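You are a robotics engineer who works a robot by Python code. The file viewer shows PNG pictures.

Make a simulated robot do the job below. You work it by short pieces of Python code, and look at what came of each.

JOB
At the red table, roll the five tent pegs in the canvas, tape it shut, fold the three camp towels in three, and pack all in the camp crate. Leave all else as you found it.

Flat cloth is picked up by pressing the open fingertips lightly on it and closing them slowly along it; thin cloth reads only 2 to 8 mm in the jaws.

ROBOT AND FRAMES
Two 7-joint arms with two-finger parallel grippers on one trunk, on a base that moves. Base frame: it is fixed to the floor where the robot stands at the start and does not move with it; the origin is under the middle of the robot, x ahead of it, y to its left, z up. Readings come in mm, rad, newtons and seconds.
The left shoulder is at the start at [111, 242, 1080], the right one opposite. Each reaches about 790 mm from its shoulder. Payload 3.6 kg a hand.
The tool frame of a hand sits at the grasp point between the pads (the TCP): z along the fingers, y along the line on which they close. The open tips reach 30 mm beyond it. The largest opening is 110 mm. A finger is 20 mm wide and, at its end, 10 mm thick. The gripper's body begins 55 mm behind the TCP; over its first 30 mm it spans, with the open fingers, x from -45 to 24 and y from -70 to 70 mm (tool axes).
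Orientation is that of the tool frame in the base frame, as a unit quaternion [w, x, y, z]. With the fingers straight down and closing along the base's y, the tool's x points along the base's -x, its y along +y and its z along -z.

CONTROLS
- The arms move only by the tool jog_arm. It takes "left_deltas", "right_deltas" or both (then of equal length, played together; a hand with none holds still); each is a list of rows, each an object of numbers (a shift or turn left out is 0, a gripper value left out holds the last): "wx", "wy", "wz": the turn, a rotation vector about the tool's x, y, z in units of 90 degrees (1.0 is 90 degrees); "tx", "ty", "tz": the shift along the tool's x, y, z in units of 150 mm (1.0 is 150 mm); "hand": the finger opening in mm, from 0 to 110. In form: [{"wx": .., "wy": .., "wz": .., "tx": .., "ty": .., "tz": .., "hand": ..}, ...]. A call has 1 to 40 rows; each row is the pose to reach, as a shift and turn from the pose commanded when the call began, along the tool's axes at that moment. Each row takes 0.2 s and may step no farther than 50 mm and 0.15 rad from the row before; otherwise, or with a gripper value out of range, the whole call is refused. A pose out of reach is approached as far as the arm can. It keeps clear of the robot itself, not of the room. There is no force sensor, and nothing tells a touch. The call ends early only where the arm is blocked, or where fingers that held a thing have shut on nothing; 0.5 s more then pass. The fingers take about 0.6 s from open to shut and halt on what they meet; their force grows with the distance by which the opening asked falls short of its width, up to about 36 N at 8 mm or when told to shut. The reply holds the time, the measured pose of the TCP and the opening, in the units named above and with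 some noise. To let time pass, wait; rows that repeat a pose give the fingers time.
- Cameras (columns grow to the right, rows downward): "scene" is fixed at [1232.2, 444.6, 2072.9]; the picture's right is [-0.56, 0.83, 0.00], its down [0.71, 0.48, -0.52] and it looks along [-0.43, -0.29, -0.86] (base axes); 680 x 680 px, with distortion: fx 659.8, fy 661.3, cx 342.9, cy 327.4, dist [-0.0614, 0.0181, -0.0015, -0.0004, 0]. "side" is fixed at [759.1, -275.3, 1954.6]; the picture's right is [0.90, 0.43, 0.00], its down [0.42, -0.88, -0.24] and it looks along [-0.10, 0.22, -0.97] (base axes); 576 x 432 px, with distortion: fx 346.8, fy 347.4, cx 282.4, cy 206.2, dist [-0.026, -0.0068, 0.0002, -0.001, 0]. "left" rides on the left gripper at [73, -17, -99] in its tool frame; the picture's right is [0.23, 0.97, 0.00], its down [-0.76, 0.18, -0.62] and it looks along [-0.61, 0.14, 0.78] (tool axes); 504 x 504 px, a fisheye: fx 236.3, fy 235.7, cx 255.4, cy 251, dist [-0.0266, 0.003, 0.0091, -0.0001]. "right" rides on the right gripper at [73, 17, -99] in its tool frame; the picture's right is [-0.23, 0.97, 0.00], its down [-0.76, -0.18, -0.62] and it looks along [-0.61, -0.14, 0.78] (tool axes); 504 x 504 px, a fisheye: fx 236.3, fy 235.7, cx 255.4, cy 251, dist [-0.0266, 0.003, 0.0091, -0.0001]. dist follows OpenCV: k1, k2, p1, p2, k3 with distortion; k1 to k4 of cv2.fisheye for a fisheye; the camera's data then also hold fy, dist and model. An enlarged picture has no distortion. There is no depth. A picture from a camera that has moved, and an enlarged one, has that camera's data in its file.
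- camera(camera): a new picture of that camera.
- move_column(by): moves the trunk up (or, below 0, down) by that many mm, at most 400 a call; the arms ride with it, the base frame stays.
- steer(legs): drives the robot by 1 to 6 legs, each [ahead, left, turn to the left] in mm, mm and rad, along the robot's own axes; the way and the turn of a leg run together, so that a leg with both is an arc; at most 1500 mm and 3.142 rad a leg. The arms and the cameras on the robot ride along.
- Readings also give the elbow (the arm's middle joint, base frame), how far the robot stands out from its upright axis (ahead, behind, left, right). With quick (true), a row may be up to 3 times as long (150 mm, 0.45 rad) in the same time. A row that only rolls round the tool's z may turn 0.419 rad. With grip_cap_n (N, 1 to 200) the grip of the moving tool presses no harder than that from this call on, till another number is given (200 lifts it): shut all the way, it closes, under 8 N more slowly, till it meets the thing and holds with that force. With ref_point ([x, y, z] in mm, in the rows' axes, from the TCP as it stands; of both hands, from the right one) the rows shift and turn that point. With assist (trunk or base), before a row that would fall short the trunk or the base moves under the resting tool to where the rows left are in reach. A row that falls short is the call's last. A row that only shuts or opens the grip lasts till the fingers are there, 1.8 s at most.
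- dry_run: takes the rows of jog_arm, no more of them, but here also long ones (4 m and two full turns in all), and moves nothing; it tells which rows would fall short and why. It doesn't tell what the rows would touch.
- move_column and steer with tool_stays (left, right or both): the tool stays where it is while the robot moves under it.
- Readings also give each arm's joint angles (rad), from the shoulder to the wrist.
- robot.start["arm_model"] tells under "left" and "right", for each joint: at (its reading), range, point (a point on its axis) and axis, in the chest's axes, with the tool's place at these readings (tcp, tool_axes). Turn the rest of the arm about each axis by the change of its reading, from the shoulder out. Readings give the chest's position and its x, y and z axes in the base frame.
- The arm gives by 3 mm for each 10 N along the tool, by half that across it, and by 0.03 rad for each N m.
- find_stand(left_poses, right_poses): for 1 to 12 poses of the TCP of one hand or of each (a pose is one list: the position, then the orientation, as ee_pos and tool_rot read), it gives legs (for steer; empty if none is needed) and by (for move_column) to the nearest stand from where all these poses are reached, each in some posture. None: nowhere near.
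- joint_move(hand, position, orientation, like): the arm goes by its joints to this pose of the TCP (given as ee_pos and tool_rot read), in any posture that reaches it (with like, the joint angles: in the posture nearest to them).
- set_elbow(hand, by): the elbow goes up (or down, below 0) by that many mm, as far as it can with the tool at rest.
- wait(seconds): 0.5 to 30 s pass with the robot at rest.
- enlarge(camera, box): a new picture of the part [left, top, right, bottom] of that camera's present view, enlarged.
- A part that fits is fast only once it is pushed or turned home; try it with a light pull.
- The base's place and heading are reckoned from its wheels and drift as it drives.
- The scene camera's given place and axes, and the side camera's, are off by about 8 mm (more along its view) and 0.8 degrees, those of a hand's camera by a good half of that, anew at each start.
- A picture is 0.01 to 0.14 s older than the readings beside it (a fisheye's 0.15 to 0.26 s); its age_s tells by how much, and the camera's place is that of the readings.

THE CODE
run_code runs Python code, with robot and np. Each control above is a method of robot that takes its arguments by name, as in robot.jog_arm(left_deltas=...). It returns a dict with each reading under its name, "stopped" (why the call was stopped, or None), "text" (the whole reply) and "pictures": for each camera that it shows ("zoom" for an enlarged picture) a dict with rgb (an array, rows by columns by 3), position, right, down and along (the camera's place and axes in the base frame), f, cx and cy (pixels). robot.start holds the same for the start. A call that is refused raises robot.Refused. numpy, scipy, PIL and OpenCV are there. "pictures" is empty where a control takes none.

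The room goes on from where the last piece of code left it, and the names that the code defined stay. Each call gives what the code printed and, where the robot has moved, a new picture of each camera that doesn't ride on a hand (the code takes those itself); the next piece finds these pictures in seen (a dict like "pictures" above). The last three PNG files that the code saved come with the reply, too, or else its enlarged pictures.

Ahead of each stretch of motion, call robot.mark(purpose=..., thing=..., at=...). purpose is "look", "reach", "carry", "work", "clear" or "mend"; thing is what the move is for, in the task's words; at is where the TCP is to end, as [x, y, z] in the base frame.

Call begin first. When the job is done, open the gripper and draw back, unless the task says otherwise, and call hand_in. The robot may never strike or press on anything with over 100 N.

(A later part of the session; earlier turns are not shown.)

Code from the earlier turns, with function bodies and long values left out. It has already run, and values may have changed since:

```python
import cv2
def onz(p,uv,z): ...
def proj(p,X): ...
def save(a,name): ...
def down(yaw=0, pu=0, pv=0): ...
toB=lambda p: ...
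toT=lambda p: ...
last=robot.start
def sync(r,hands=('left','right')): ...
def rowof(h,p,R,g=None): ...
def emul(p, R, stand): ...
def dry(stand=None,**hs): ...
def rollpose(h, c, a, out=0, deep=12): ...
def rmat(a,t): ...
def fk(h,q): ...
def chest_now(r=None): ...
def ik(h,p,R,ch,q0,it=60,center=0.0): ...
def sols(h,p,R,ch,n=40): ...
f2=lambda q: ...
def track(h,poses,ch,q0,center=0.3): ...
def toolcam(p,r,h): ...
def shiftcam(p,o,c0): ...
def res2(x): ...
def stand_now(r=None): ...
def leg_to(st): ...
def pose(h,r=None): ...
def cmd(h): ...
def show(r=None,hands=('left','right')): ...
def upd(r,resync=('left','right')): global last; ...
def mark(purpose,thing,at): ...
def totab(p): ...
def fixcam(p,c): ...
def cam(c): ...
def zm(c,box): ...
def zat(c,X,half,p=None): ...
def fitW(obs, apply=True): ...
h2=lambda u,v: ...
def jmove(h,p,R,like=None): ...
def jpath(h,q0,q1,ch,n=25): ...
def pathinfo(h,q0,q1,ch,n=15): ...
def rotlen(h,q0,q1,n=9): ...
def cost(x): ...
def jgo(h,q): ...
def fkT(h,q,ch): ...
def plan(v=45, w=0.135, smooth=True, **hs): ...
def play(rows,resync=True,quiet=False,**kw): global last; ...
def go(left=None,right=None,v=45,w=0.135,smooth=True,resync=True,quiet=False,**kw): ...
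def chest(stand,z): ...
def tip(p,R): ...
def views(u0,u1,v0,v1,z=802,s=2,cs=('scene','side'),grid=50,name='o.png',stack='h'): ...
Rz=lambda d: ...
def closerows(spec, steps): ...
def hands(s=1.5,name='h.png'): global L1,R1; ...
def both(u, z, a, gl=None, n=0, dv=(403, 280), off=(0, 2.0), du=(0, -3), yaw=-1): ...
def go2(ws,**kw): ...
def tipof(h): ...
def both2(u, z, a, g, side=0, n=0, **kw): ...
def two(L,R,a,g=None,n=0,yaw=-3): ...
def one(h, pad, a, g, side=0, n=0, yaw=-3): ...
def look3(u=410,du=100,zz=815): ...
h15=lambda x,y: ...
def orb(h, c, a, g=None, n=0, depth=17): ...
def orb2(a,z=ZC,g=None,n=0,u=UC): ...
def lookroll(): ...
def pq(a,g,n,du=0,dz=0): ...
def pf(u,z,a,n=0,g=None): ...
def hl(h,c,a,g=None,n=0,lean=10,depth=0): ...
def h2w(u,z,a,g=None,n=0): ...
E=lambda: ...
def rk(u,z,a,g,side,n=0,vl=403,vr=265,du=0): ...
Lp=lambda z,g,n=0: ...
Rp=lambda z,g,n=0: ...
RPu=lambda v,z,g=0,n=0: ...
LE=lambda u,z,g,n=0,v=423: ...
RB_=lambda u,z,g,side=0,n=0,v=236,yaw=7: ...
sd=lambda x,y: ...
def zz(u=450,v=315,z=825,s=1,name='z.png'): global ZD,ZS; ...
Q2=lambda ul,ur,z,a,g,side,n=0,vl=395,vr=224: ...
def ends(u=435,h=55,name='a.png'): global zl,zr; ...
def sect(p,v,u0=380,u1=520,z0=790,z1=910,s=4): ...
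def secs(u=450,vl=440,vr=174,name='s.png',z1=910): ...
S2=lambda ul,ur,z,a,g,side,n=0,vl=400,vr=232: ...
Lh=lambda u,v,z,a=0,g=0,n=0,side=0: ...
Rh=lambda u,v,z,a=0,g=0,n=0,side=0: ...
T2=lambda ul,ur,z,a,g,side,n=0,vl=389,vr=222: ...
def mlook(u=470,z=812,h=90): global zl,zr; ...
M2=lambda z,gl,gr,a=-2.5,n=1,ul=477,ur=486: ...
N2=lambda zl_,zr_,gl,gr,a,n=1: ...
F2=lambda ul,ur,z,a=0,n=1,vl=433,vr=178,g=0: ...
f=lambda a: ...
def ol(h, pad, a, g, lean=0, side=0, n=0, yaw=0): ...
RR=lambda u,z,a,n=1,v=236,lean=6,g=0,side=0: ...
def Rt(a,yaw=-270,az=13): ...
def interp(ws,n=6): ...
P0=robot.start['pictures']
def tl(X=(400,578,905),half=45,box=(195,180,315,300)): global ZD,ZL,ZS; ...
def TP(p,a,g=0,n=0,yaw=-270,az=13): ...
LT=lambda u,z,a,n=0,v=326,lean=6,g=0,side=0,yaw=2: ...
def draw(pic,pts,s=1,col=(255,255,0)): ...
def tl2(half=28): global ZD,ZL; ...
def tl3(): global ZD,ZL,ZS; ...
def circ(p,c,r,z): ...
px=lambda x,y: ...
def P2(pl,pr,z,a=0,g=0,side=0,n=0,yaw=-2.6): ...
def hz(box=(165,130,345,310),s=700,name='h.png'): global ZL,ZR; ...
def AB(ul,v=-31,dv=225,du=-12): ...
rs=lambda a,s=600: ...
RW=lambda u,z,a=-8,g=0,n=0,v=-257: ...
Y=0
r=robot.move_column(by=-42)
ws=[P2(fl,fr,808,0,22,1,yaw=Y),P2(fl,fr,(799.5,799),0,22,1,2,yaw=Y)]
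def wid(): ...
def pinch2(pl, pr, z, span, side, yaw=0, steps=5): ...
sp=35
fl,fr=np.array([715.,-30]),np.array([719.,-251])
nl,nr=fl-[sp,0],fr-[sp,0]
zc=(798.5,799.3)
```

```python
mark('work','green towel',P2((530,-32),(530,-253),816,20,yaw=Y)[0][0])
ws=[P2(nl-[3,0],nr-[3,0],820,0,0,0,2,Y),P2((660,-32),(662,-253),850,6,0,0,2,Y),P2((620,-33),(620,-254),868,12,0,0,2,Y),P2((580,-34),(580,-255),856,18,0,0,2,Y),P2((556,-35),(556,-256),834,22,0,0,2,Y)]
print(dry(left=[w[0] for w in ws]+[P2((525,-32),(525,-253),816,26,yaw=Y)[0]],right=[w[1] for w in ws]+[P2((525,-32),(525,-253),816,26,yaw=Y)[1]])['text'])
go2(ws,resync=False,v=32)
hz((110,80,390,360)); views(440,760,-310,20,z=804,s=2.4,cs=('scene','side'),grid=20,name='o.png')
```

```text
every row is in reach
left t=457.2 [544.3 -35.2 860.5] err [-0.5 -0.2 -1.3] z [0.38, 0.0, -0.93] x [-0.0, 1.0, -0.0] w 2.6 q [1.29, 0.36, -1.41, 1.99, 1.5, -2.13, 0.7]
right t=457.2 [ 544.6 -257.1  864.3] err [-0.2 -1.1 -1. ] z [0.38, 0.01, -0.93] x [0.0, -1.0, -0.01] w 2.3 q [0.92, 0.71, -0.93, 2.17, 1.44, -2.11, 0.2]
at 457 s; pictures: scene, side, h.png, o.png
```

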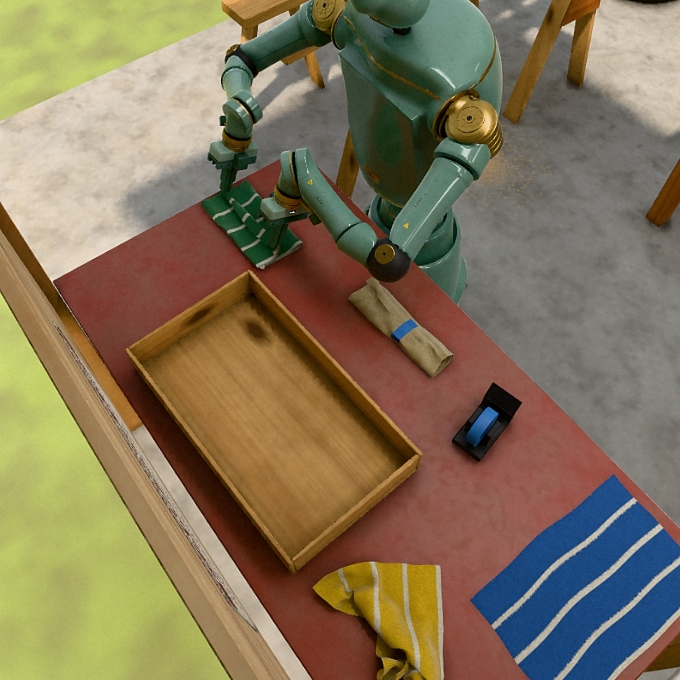

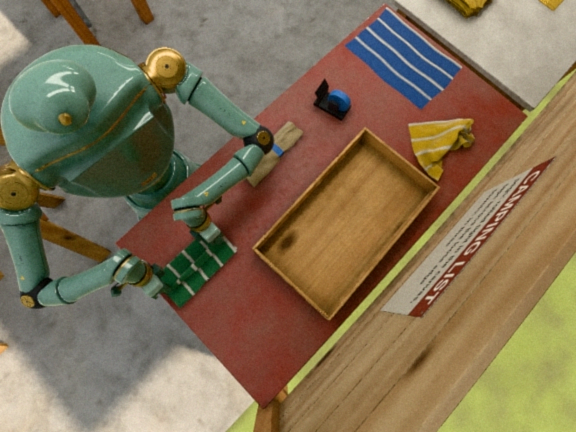

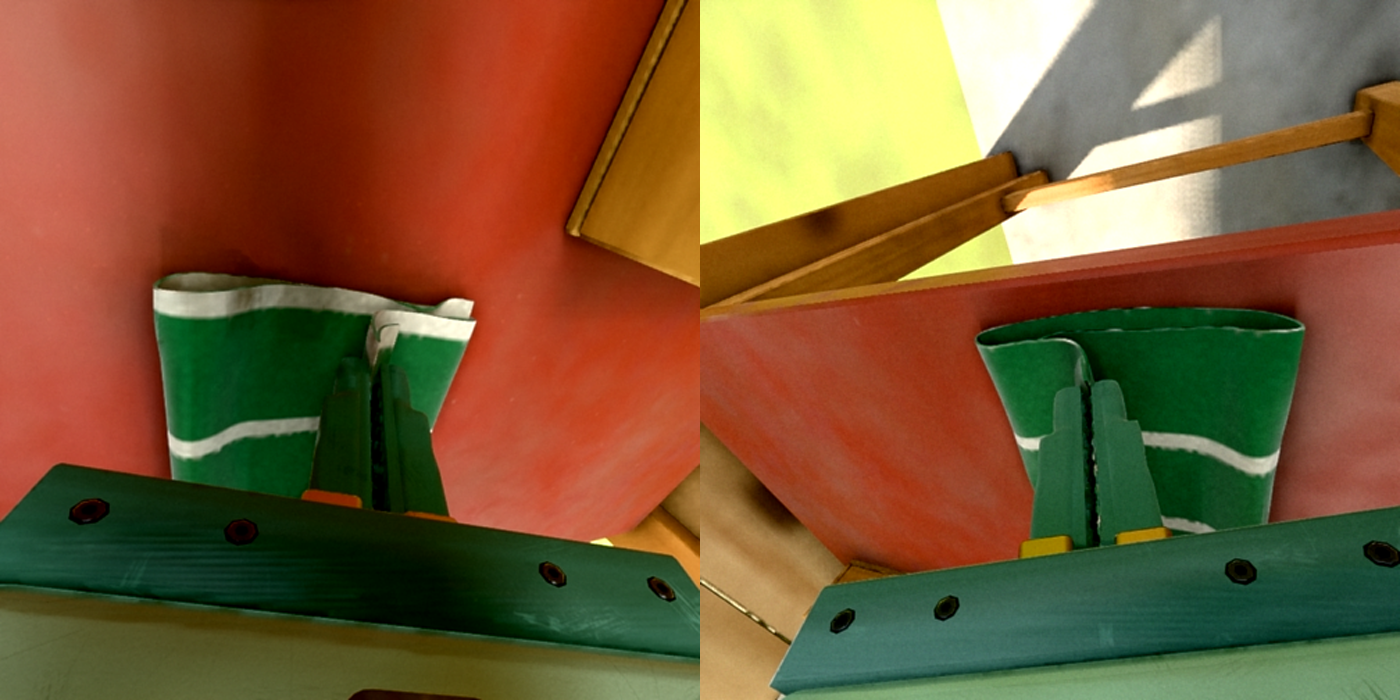

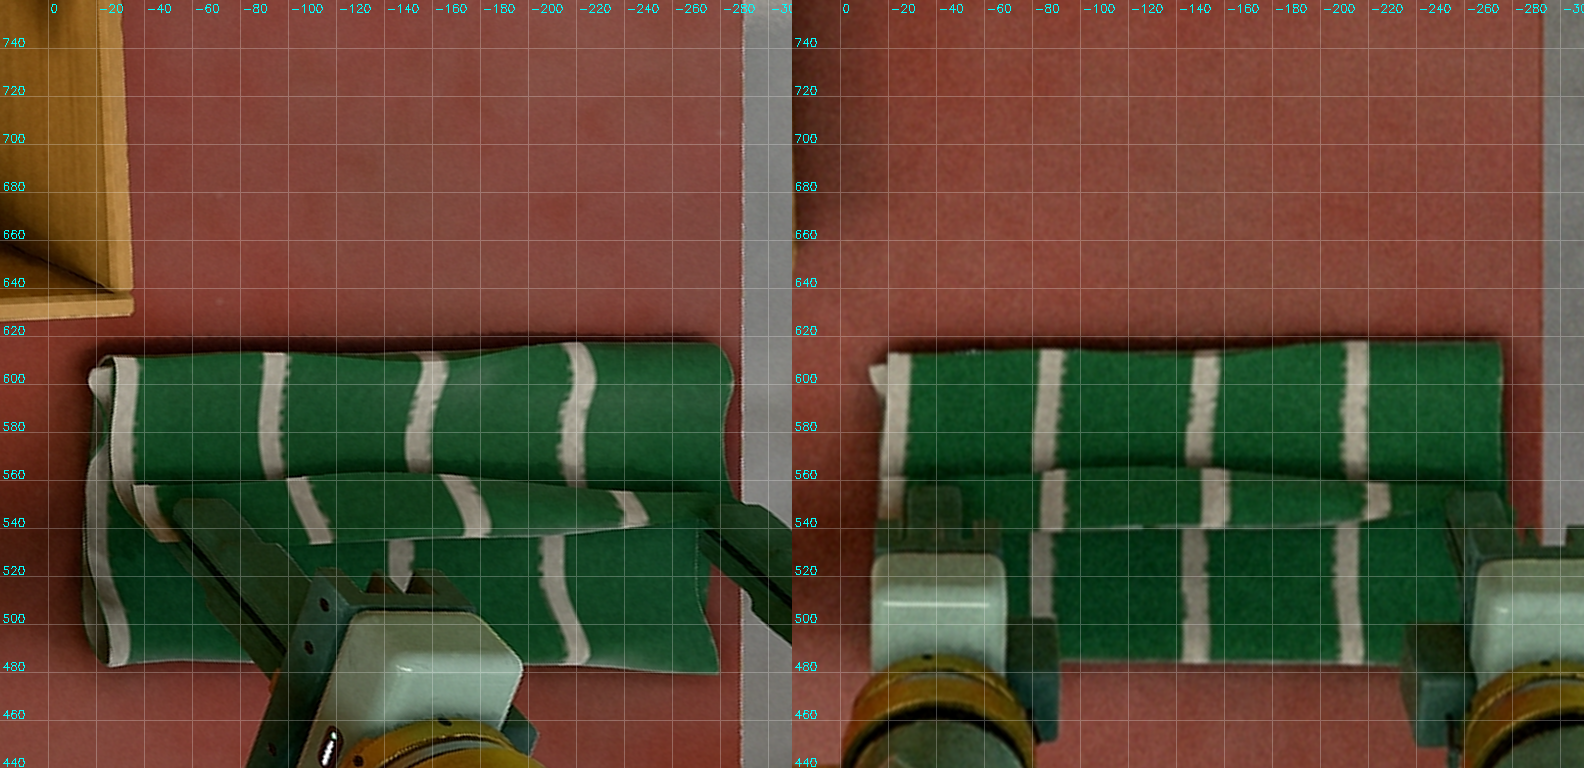

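```python
ws=[P2((538,-34),(538,-255),820,26,0,0,2,Y),P2((534,-34),(534,-255),819,22,20,0,2,Y),P2((500,-34),(500,-255),824,12,22,0,3,Y),P2((470,-34),(470,-255),850,2,24,0,2,Y),P2((455,-30),(455,-250),895,0,24,0,2,Y)]
print(dry(left=[w[0] for w in ws],right=[w[1] for w in ws])['text'])
go2(ws[:1],resync=False,v=32,quiet=True)
mark('clear','green towel',ws[-1][0][0])
go2(ws[1:],resync=False,v=32,smooth=False)
hands(); views(440,660,-310,20,z=806,s=2.4,cs=('scene','side'),grid=20,name='o.png')
```

```text
every row is in reach
left t=460.6 [455.2 -30.5 923.1] err [ 0.2 -0.5 -1.9] z [0.0, 0.0, -1.0] x [-0.01, 1.0, 0.0] w 24.4 q [1.5, 0.38, -1.4, 2.11, 2.16, -2.18, 0.94]
right t=460.6 [ 454.4 -252.   927.1] err [-0.6 -2.  -1.4] z [0.0, 0.01, -1.0] x [0.0, -1.0, -0.01] w 24.1 q [1.3, 0.8, -1.14, 2.3, 2.25, -2.33, 0.65]
at 461 s; pictures: scene, side, h.png, o.png
```

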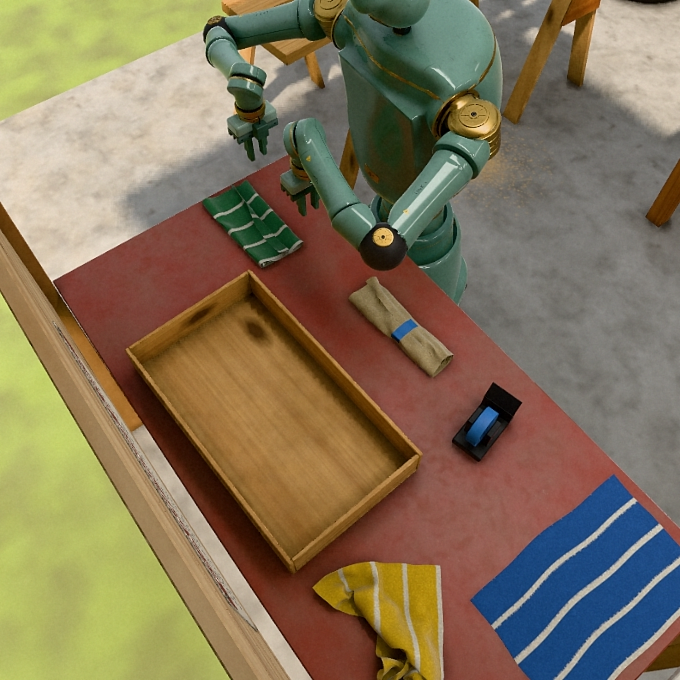

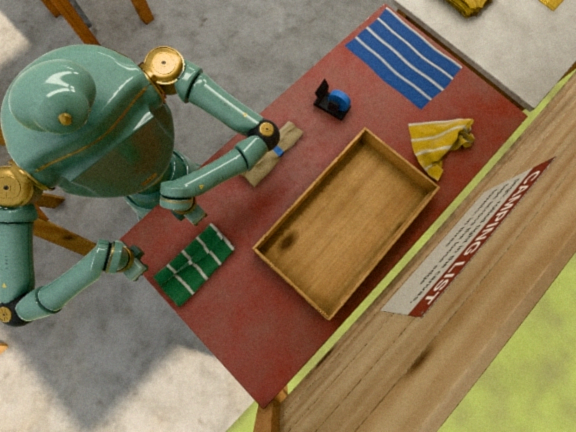

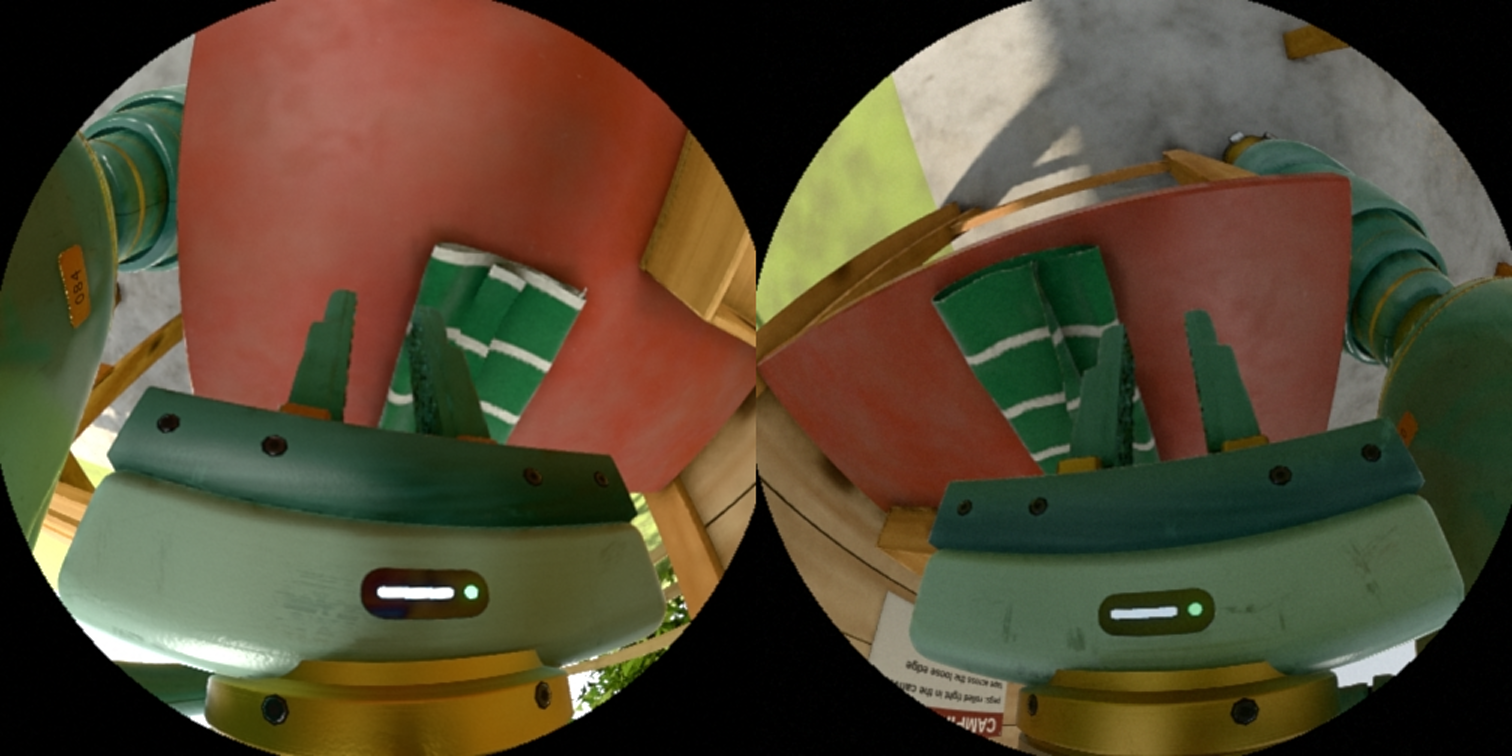

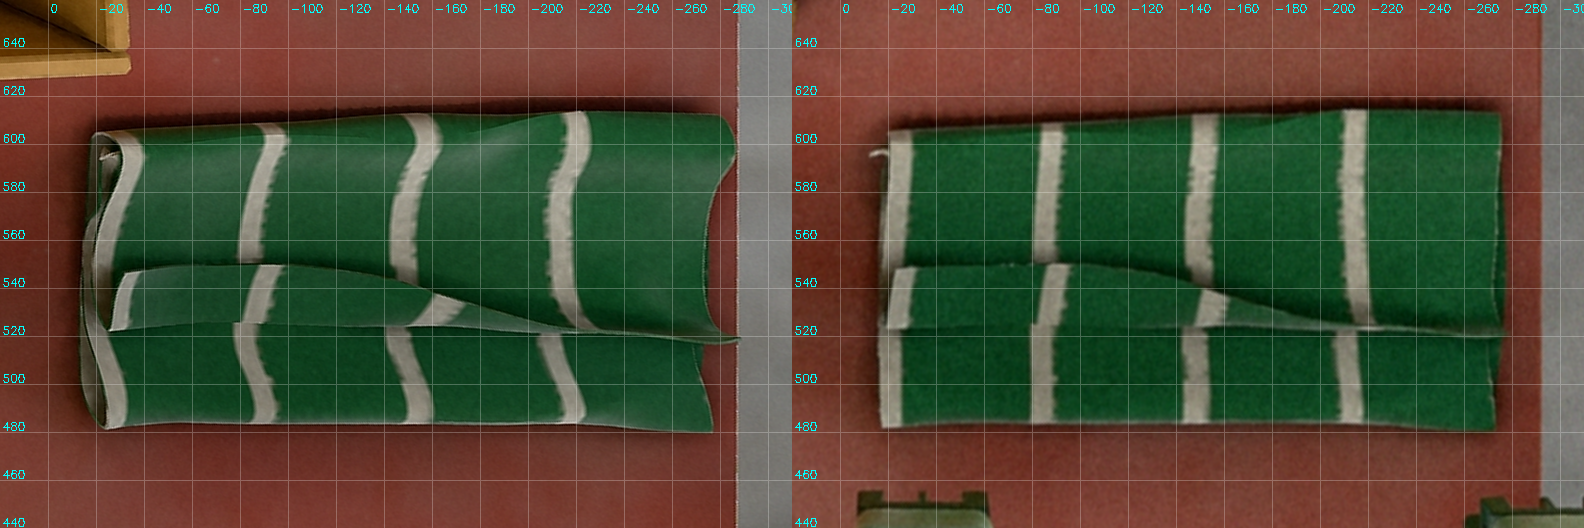

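```python
LW=lambda u,z,a=-20,g=0,n=0,v=-55:one('left',(u,v,z),a,g,0,n,0)
RW=lambda u,z,a=-20,g=0,n=0,v=-175:one('right',(u,v,z+3.5),a,g,0,n,0)
wl=[LW(530,865,-10,10,v=-45),LW(572,835),LW(570,822,n=2),LW(570,818,n=2),LW(570,816,n=2),LW(570,816,n=1)]
wr=[RW(530,865,-10,10,v=-205),RW(566,835),RW(562,809.5,n=2),RW(536,809.5,n=2),RW(515,812,n=2),RW(503,813,-10,n=1)]
print(dry(left=wl,right=wr)['text'])
mark('mend','green towel',wr[-1][0])
go(left=wl,right=wr,resync=False,v=38)
hz((110,80,390,360)); views(440,660,-310,20,z=806,s=2.4,cs=('scene','side'),grid=20,name='o.png')
```

```text
every row is in reach
left t=463.6 [580.7 -55.2 843. ] err [ 0.4 -0.2 -1.2] z [-0.34, -0.0, -0.94] x [-0.0, 1.0, -0.0] w 0.0 q [1.36, 0.12, -1.28, 1.15, 2.22, -2.24, 0.28]
right t=463.6 [ 508.2 -176.   845.4] err [-0.  -1.  -0.6] z [-0.16, 0.01, -0.99] x [0.0, -1.0, -0.01] w 0.0 q [1.17, 0.46, -1.17, 1.82, 2.1, -2.34, 0.49]
at 464 s; pictures: scene, side, h.png, o.png
```

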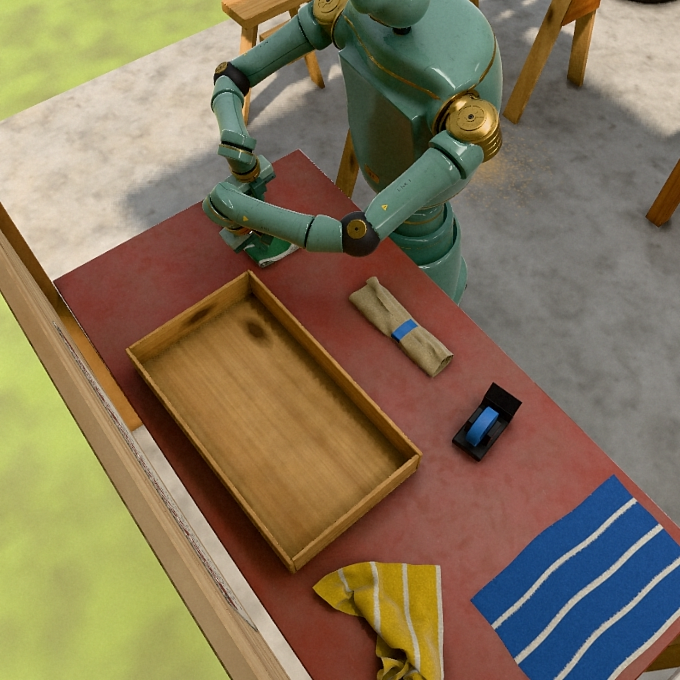

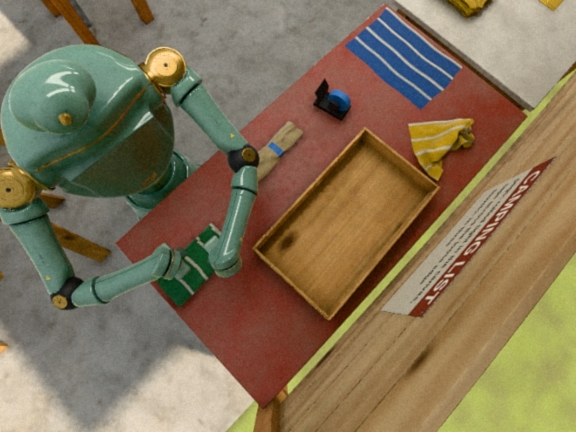

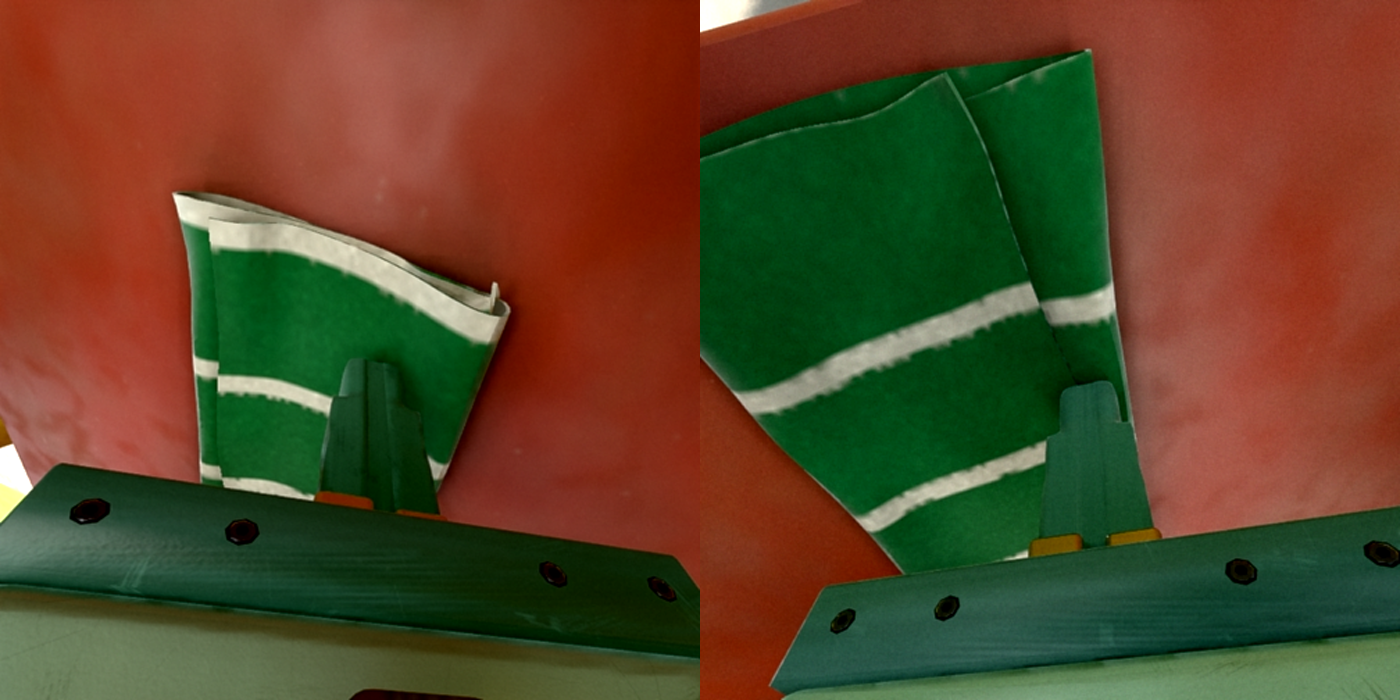

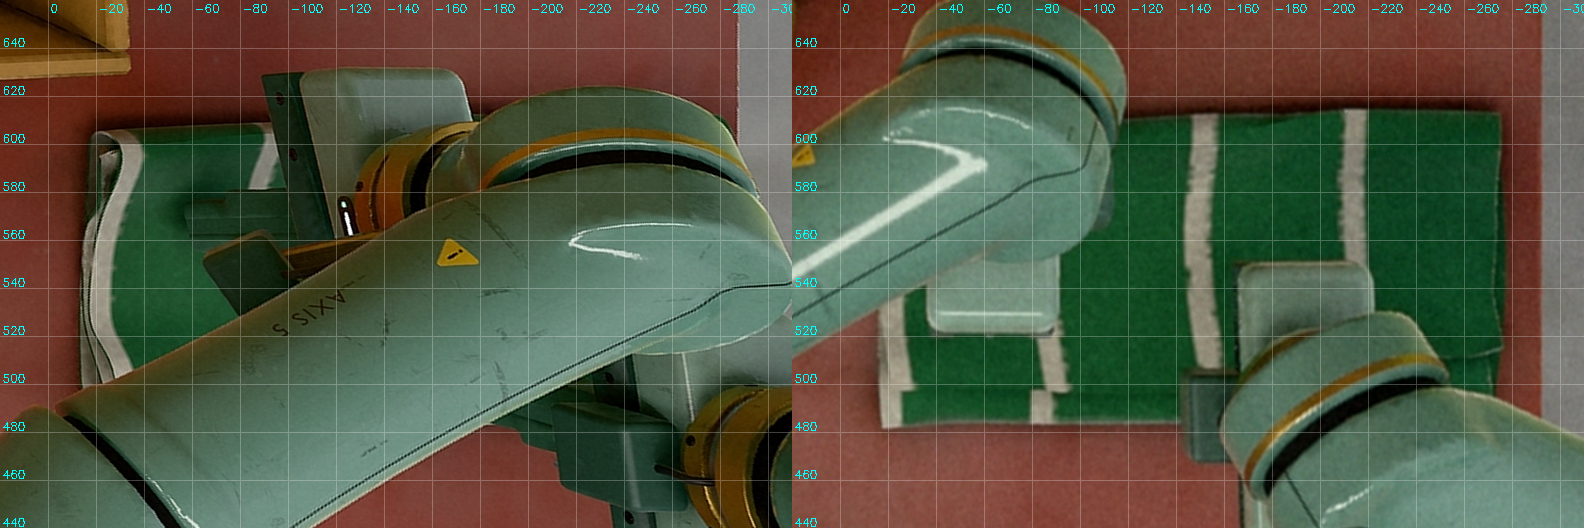

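```python
wl=[LW(565,840,-15),LW(520,880,-6,10,v=-40),LW(470,915,0,24,v=-30),LW(455,925,0,28,v=-25)]
wr=[RW(505,815,-6,n=3,v=-256),RW(503,811,-2,n=2,v=-258),RW(485,870,0,10,v=-255),RW(455,925,0,28,v=-247)]
wl=[LW(568,822,-18,n=3),LW(560,845,-12,0,2,v=-50),LW(490,895,-2,10,v=-35),LW(455,925,0,28,v=-25)]
mark('clear','green towel',wr[-1][0])
go(left=wl,right=wr,resync=False,v=40)
hands(); views(440,660,-310,20,z=806,s=2.4,cs=('scene','side'),grid=20,name='o.png')
views(290,1030,560,1130,z=802,s=1.3,cs=('scene','side'),grid=50,name='o2.png')
```

```text
left t=466.0 [455.2 -25.9 953.4] err [ 0.2 -0.9 -1.6] z [0.0, -0.0, -1.0] x [-0.0, 1.0, -0.0] w 28.4 q [1.6, 0.39, -1.38, 2.13, 2.27, -2.18, 0.95]
right t=466.0 [ 454.7 -249.3  957. ] err [-0.3 -2.3 -1.5] z [0.0, 0.0, -1.0] x [0.0, -1.0, -0.0] w 28.1 q [1.42, 0.79, -1.14, 2.3, 2.38, -2.36, 0.71]
at 466 s; pictures: scene, side, h.png, o.png, o2.png
```

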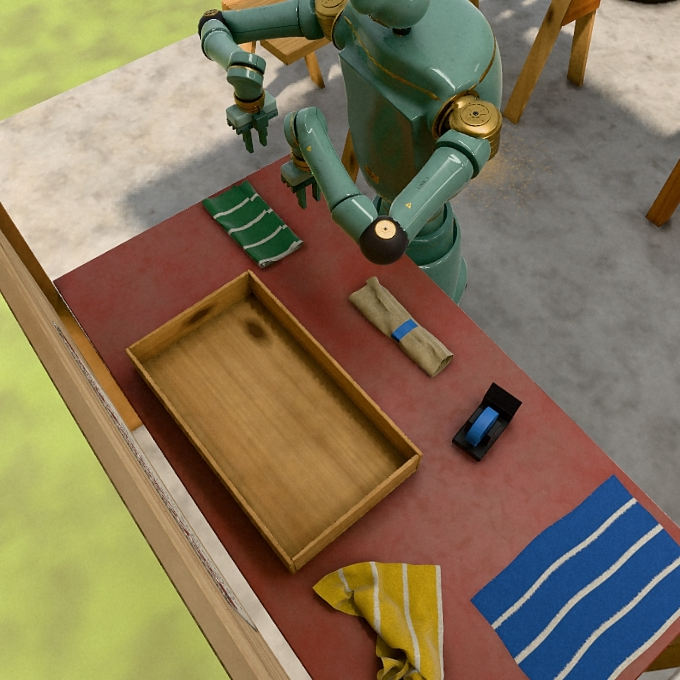

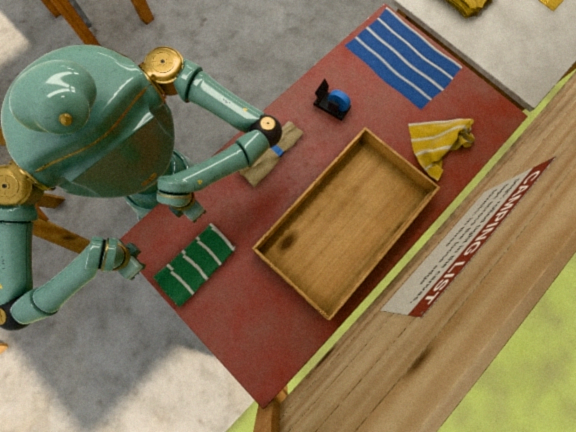

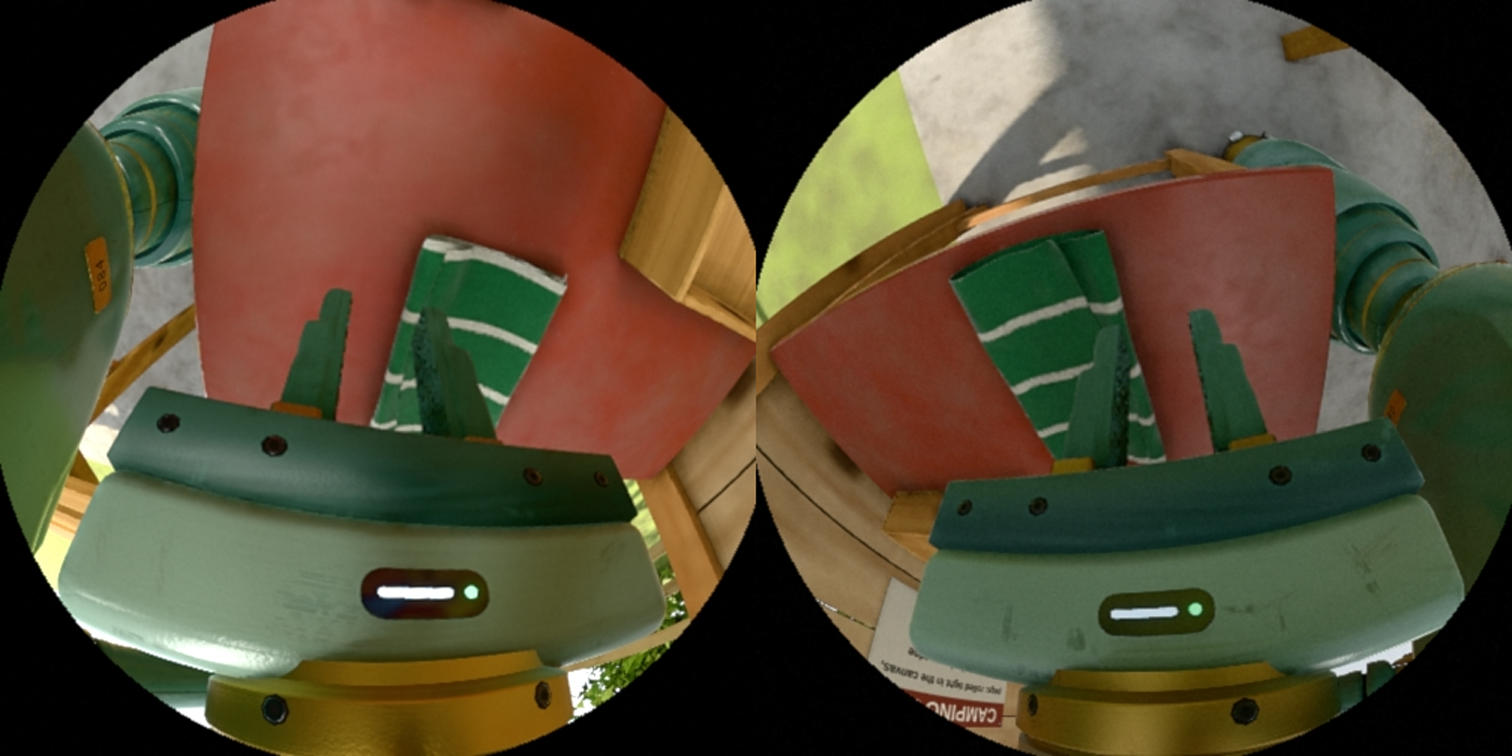

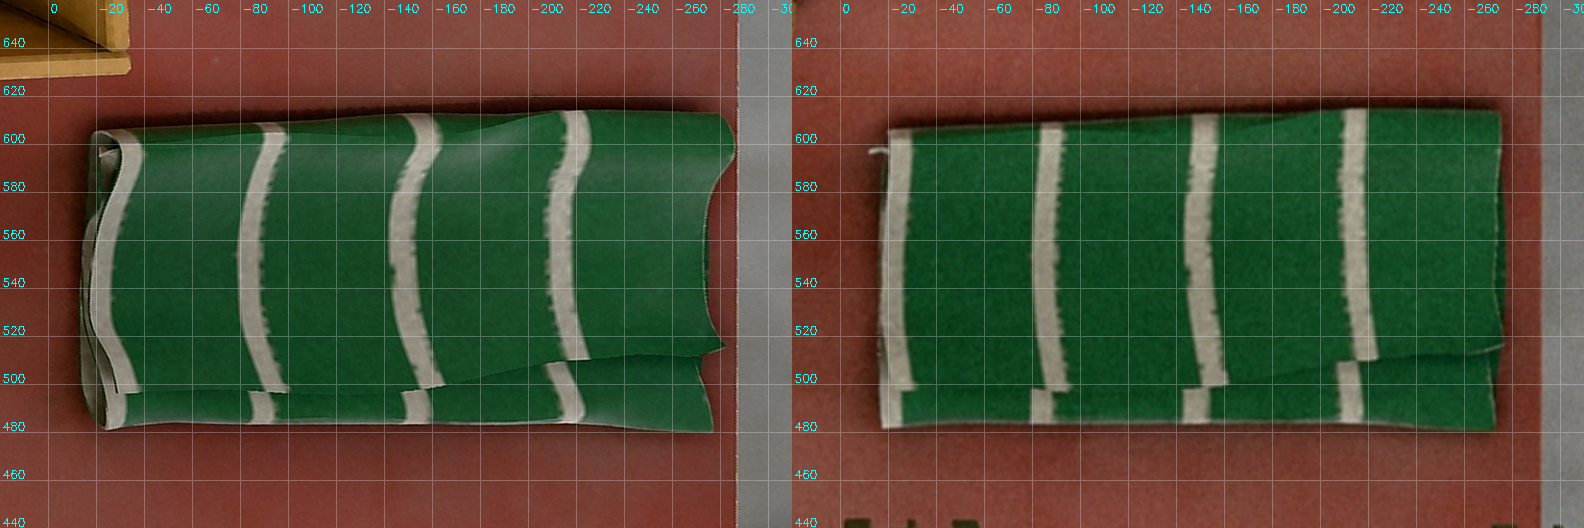

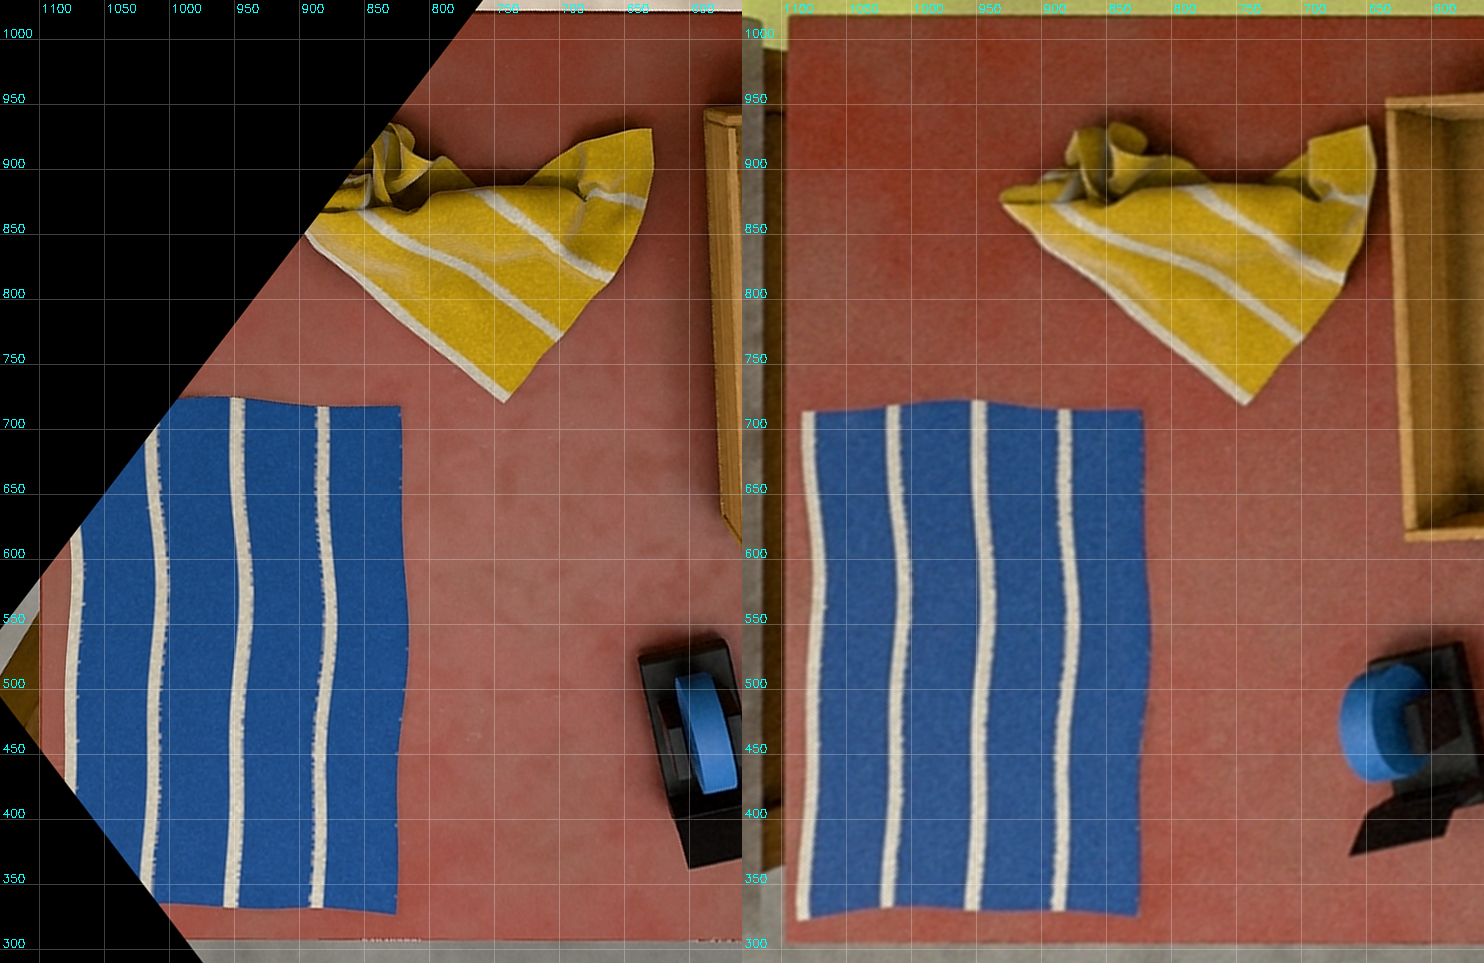

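```python
sc=cam('scene'); sd=cam('side')
for p_ in [(517,121),(576,84),(656,223),(243,126),(418,177)]: print(p_,onz(sc,p_,0))
a=zm('side',[200,0,576,282]); 
def circ2(p,cs,z,r=270):
    im=f(p['rgb']).copy(); t=np.linspace(0,6.283,80)
    for c in cs:
        for x in proj(p,np.c_[c[0]+r*np.cos(t),c[1]+r*np.sin(t),np.full(80,z)]):
            if np.all(np.abs(x)<3000): cv2.circle(im,(int(x[0]),int(x[1])),1,(255,0,255),-1)
    return im
save(rs(circ2(a,[(-37,940)],100),800),'a.png')
save(np.hstack([rs(f(P0['left']['rgb']),700),rs(f(P0['right']['rgb']),700)]),'b.png')
for p_ in [(400,8),(500,5),(530,110),(576,60)]: print(p_,onz(sd,p_,780))
```

```text
(517, 121) [-1042.2  -541.      0. ]
(576, 84) [-1458.7  -552.5     0. ]
(656, 223) [-1073.9   231.5     0. ]
(243, 126) [  -29.6 -1264.1     0. ]
(418, 177) [-452.4 -551.3    0. ]
(400, 8) [ 356.3 1144.6  780. ]
(500, 5) [ 642. 1470.  780.]
(530, 110) [1014.6 1144.3  780. ]
(576, 60) [1023.  1480.1  780. ]
at 466 s; pictures: a.png, b.png
```

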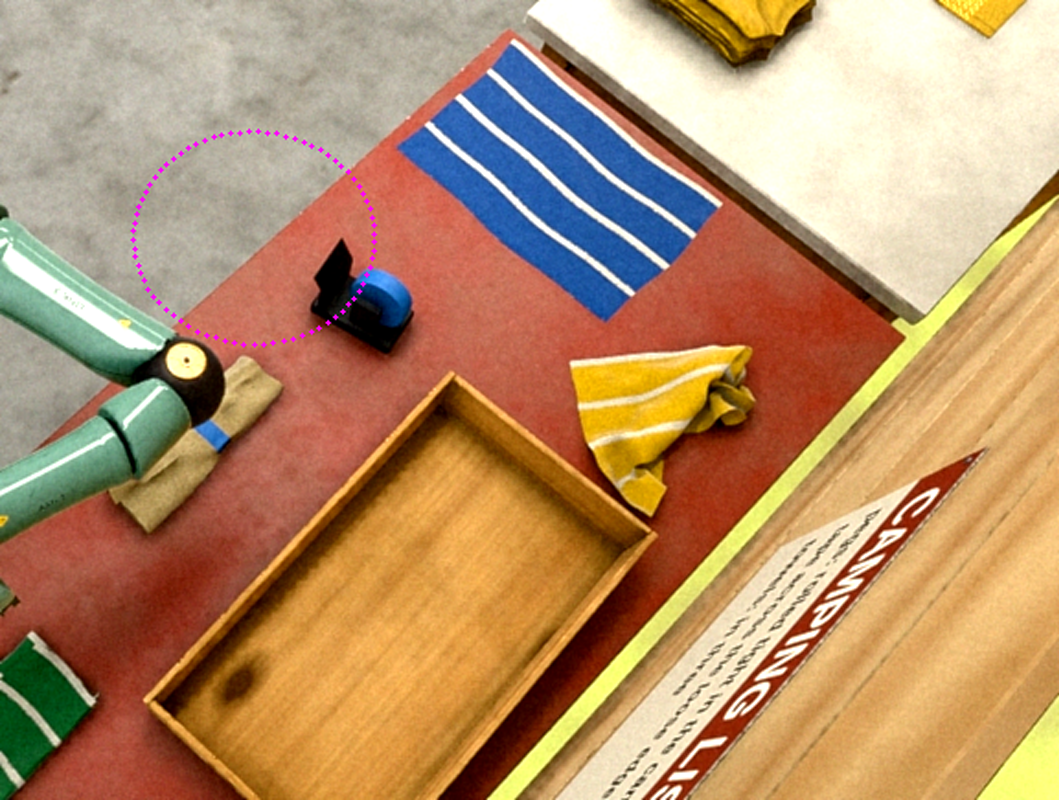

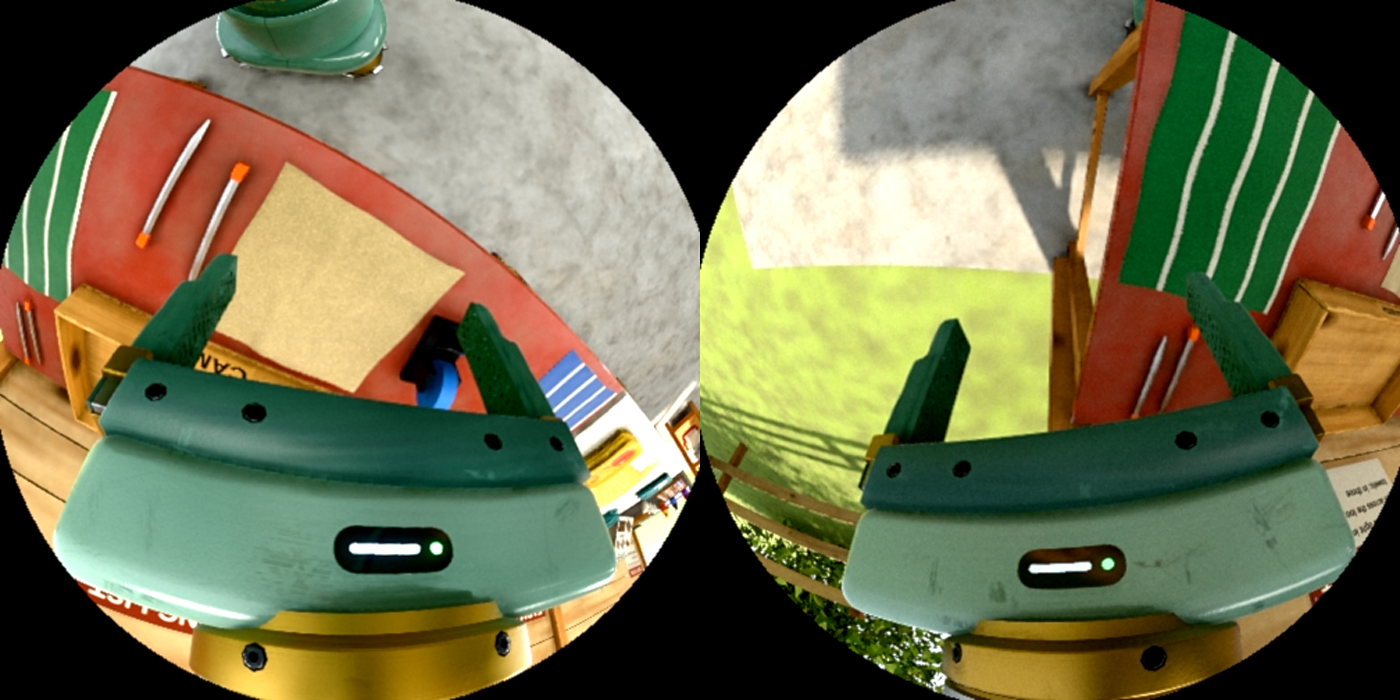

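```python
stB=(-35,950,0); Y=0
BL,BR=1068,846
def PB(u,z,a=0,g=0,side=0,n=0,dl=-3): return P2((u+dl,BL),(u,BR),z,a,g,side,n,0)
seq=[PB(350,850,0,35),PB(350,799,0,35),PB(367,799),PB(310,812,-6),PB(262,814,-12),PB(295,872,-14),PB(350,888,-18),PB(410,860,-24),PB(440,816,-28),PB(500,830,-8),PB(585,820,0),PB(585,799,0),PB(480,868,12),PB(390,818,24)]
print(last['chest position'])
print(dry(stand=stB,left=[w[0] for w in seq],right=[w[1] for w in seq])['text'])
```

```text
[120.1, -105.5, 1140.4]
every row is in reach
at 466 s; pictures: scene, side
```

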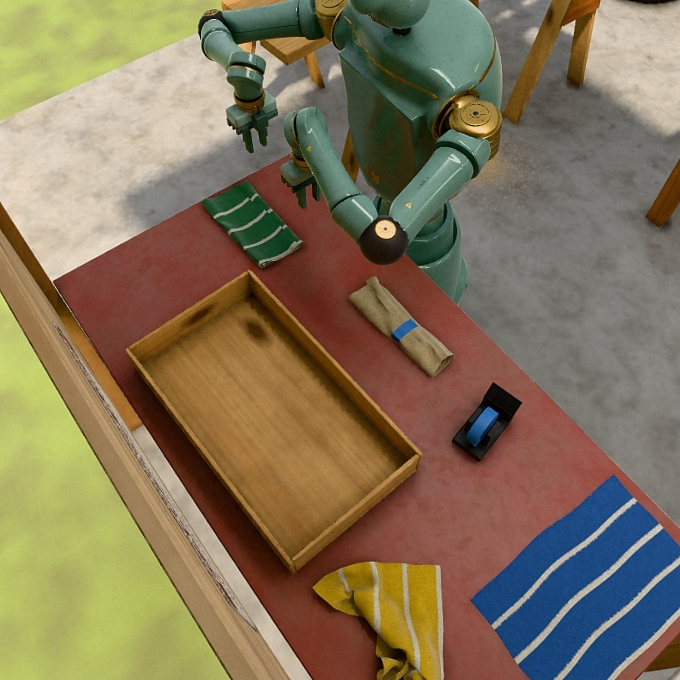

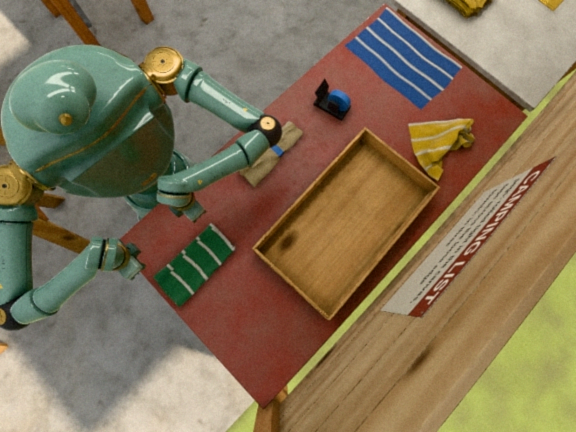

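```python
print(toT(last['left_elbow']),toT(last['right_elbow']))
assert last['left_elbow'][2]>985 and last['right_elbow'][2]>985
mark('reach','blue towel',(350,957,860))
r=robot.steer(legs=[leg_to(stB)]); upd(r); print(r['stopped'],stand_now()); show()
hands(); views(290,760,780,1130,z=802,s=2,cs=('left','right'),grid=50,name='o.png')
```

```text
[ 477.5  258.5 1093. ] [ 379.  -518.3 1066.9]
None [-39.1 958.5   0.9]
left t=472.1 [ 333.2 1012.9  953.2] err [0. 0. 0.] z [0.0, -0.0, -1.0] x [-0.06, 1.0, -0.0] w 28.4 q [1.6, 0.39, -1.39, 2.13, 2.27, -2.18, 0.95]
right t=472.1 [344.8 789.6 956.8] err [0. 0. 0.] z [0.0, 0.0, -1.0] x [0.06, -1.0, -0.0] w 28.1 q [1.42, 0.79, -1.14, 2.3, 2.38, -2.36, 0.71]
at 472 s; pictures: scene, side, h.png, o.png
```

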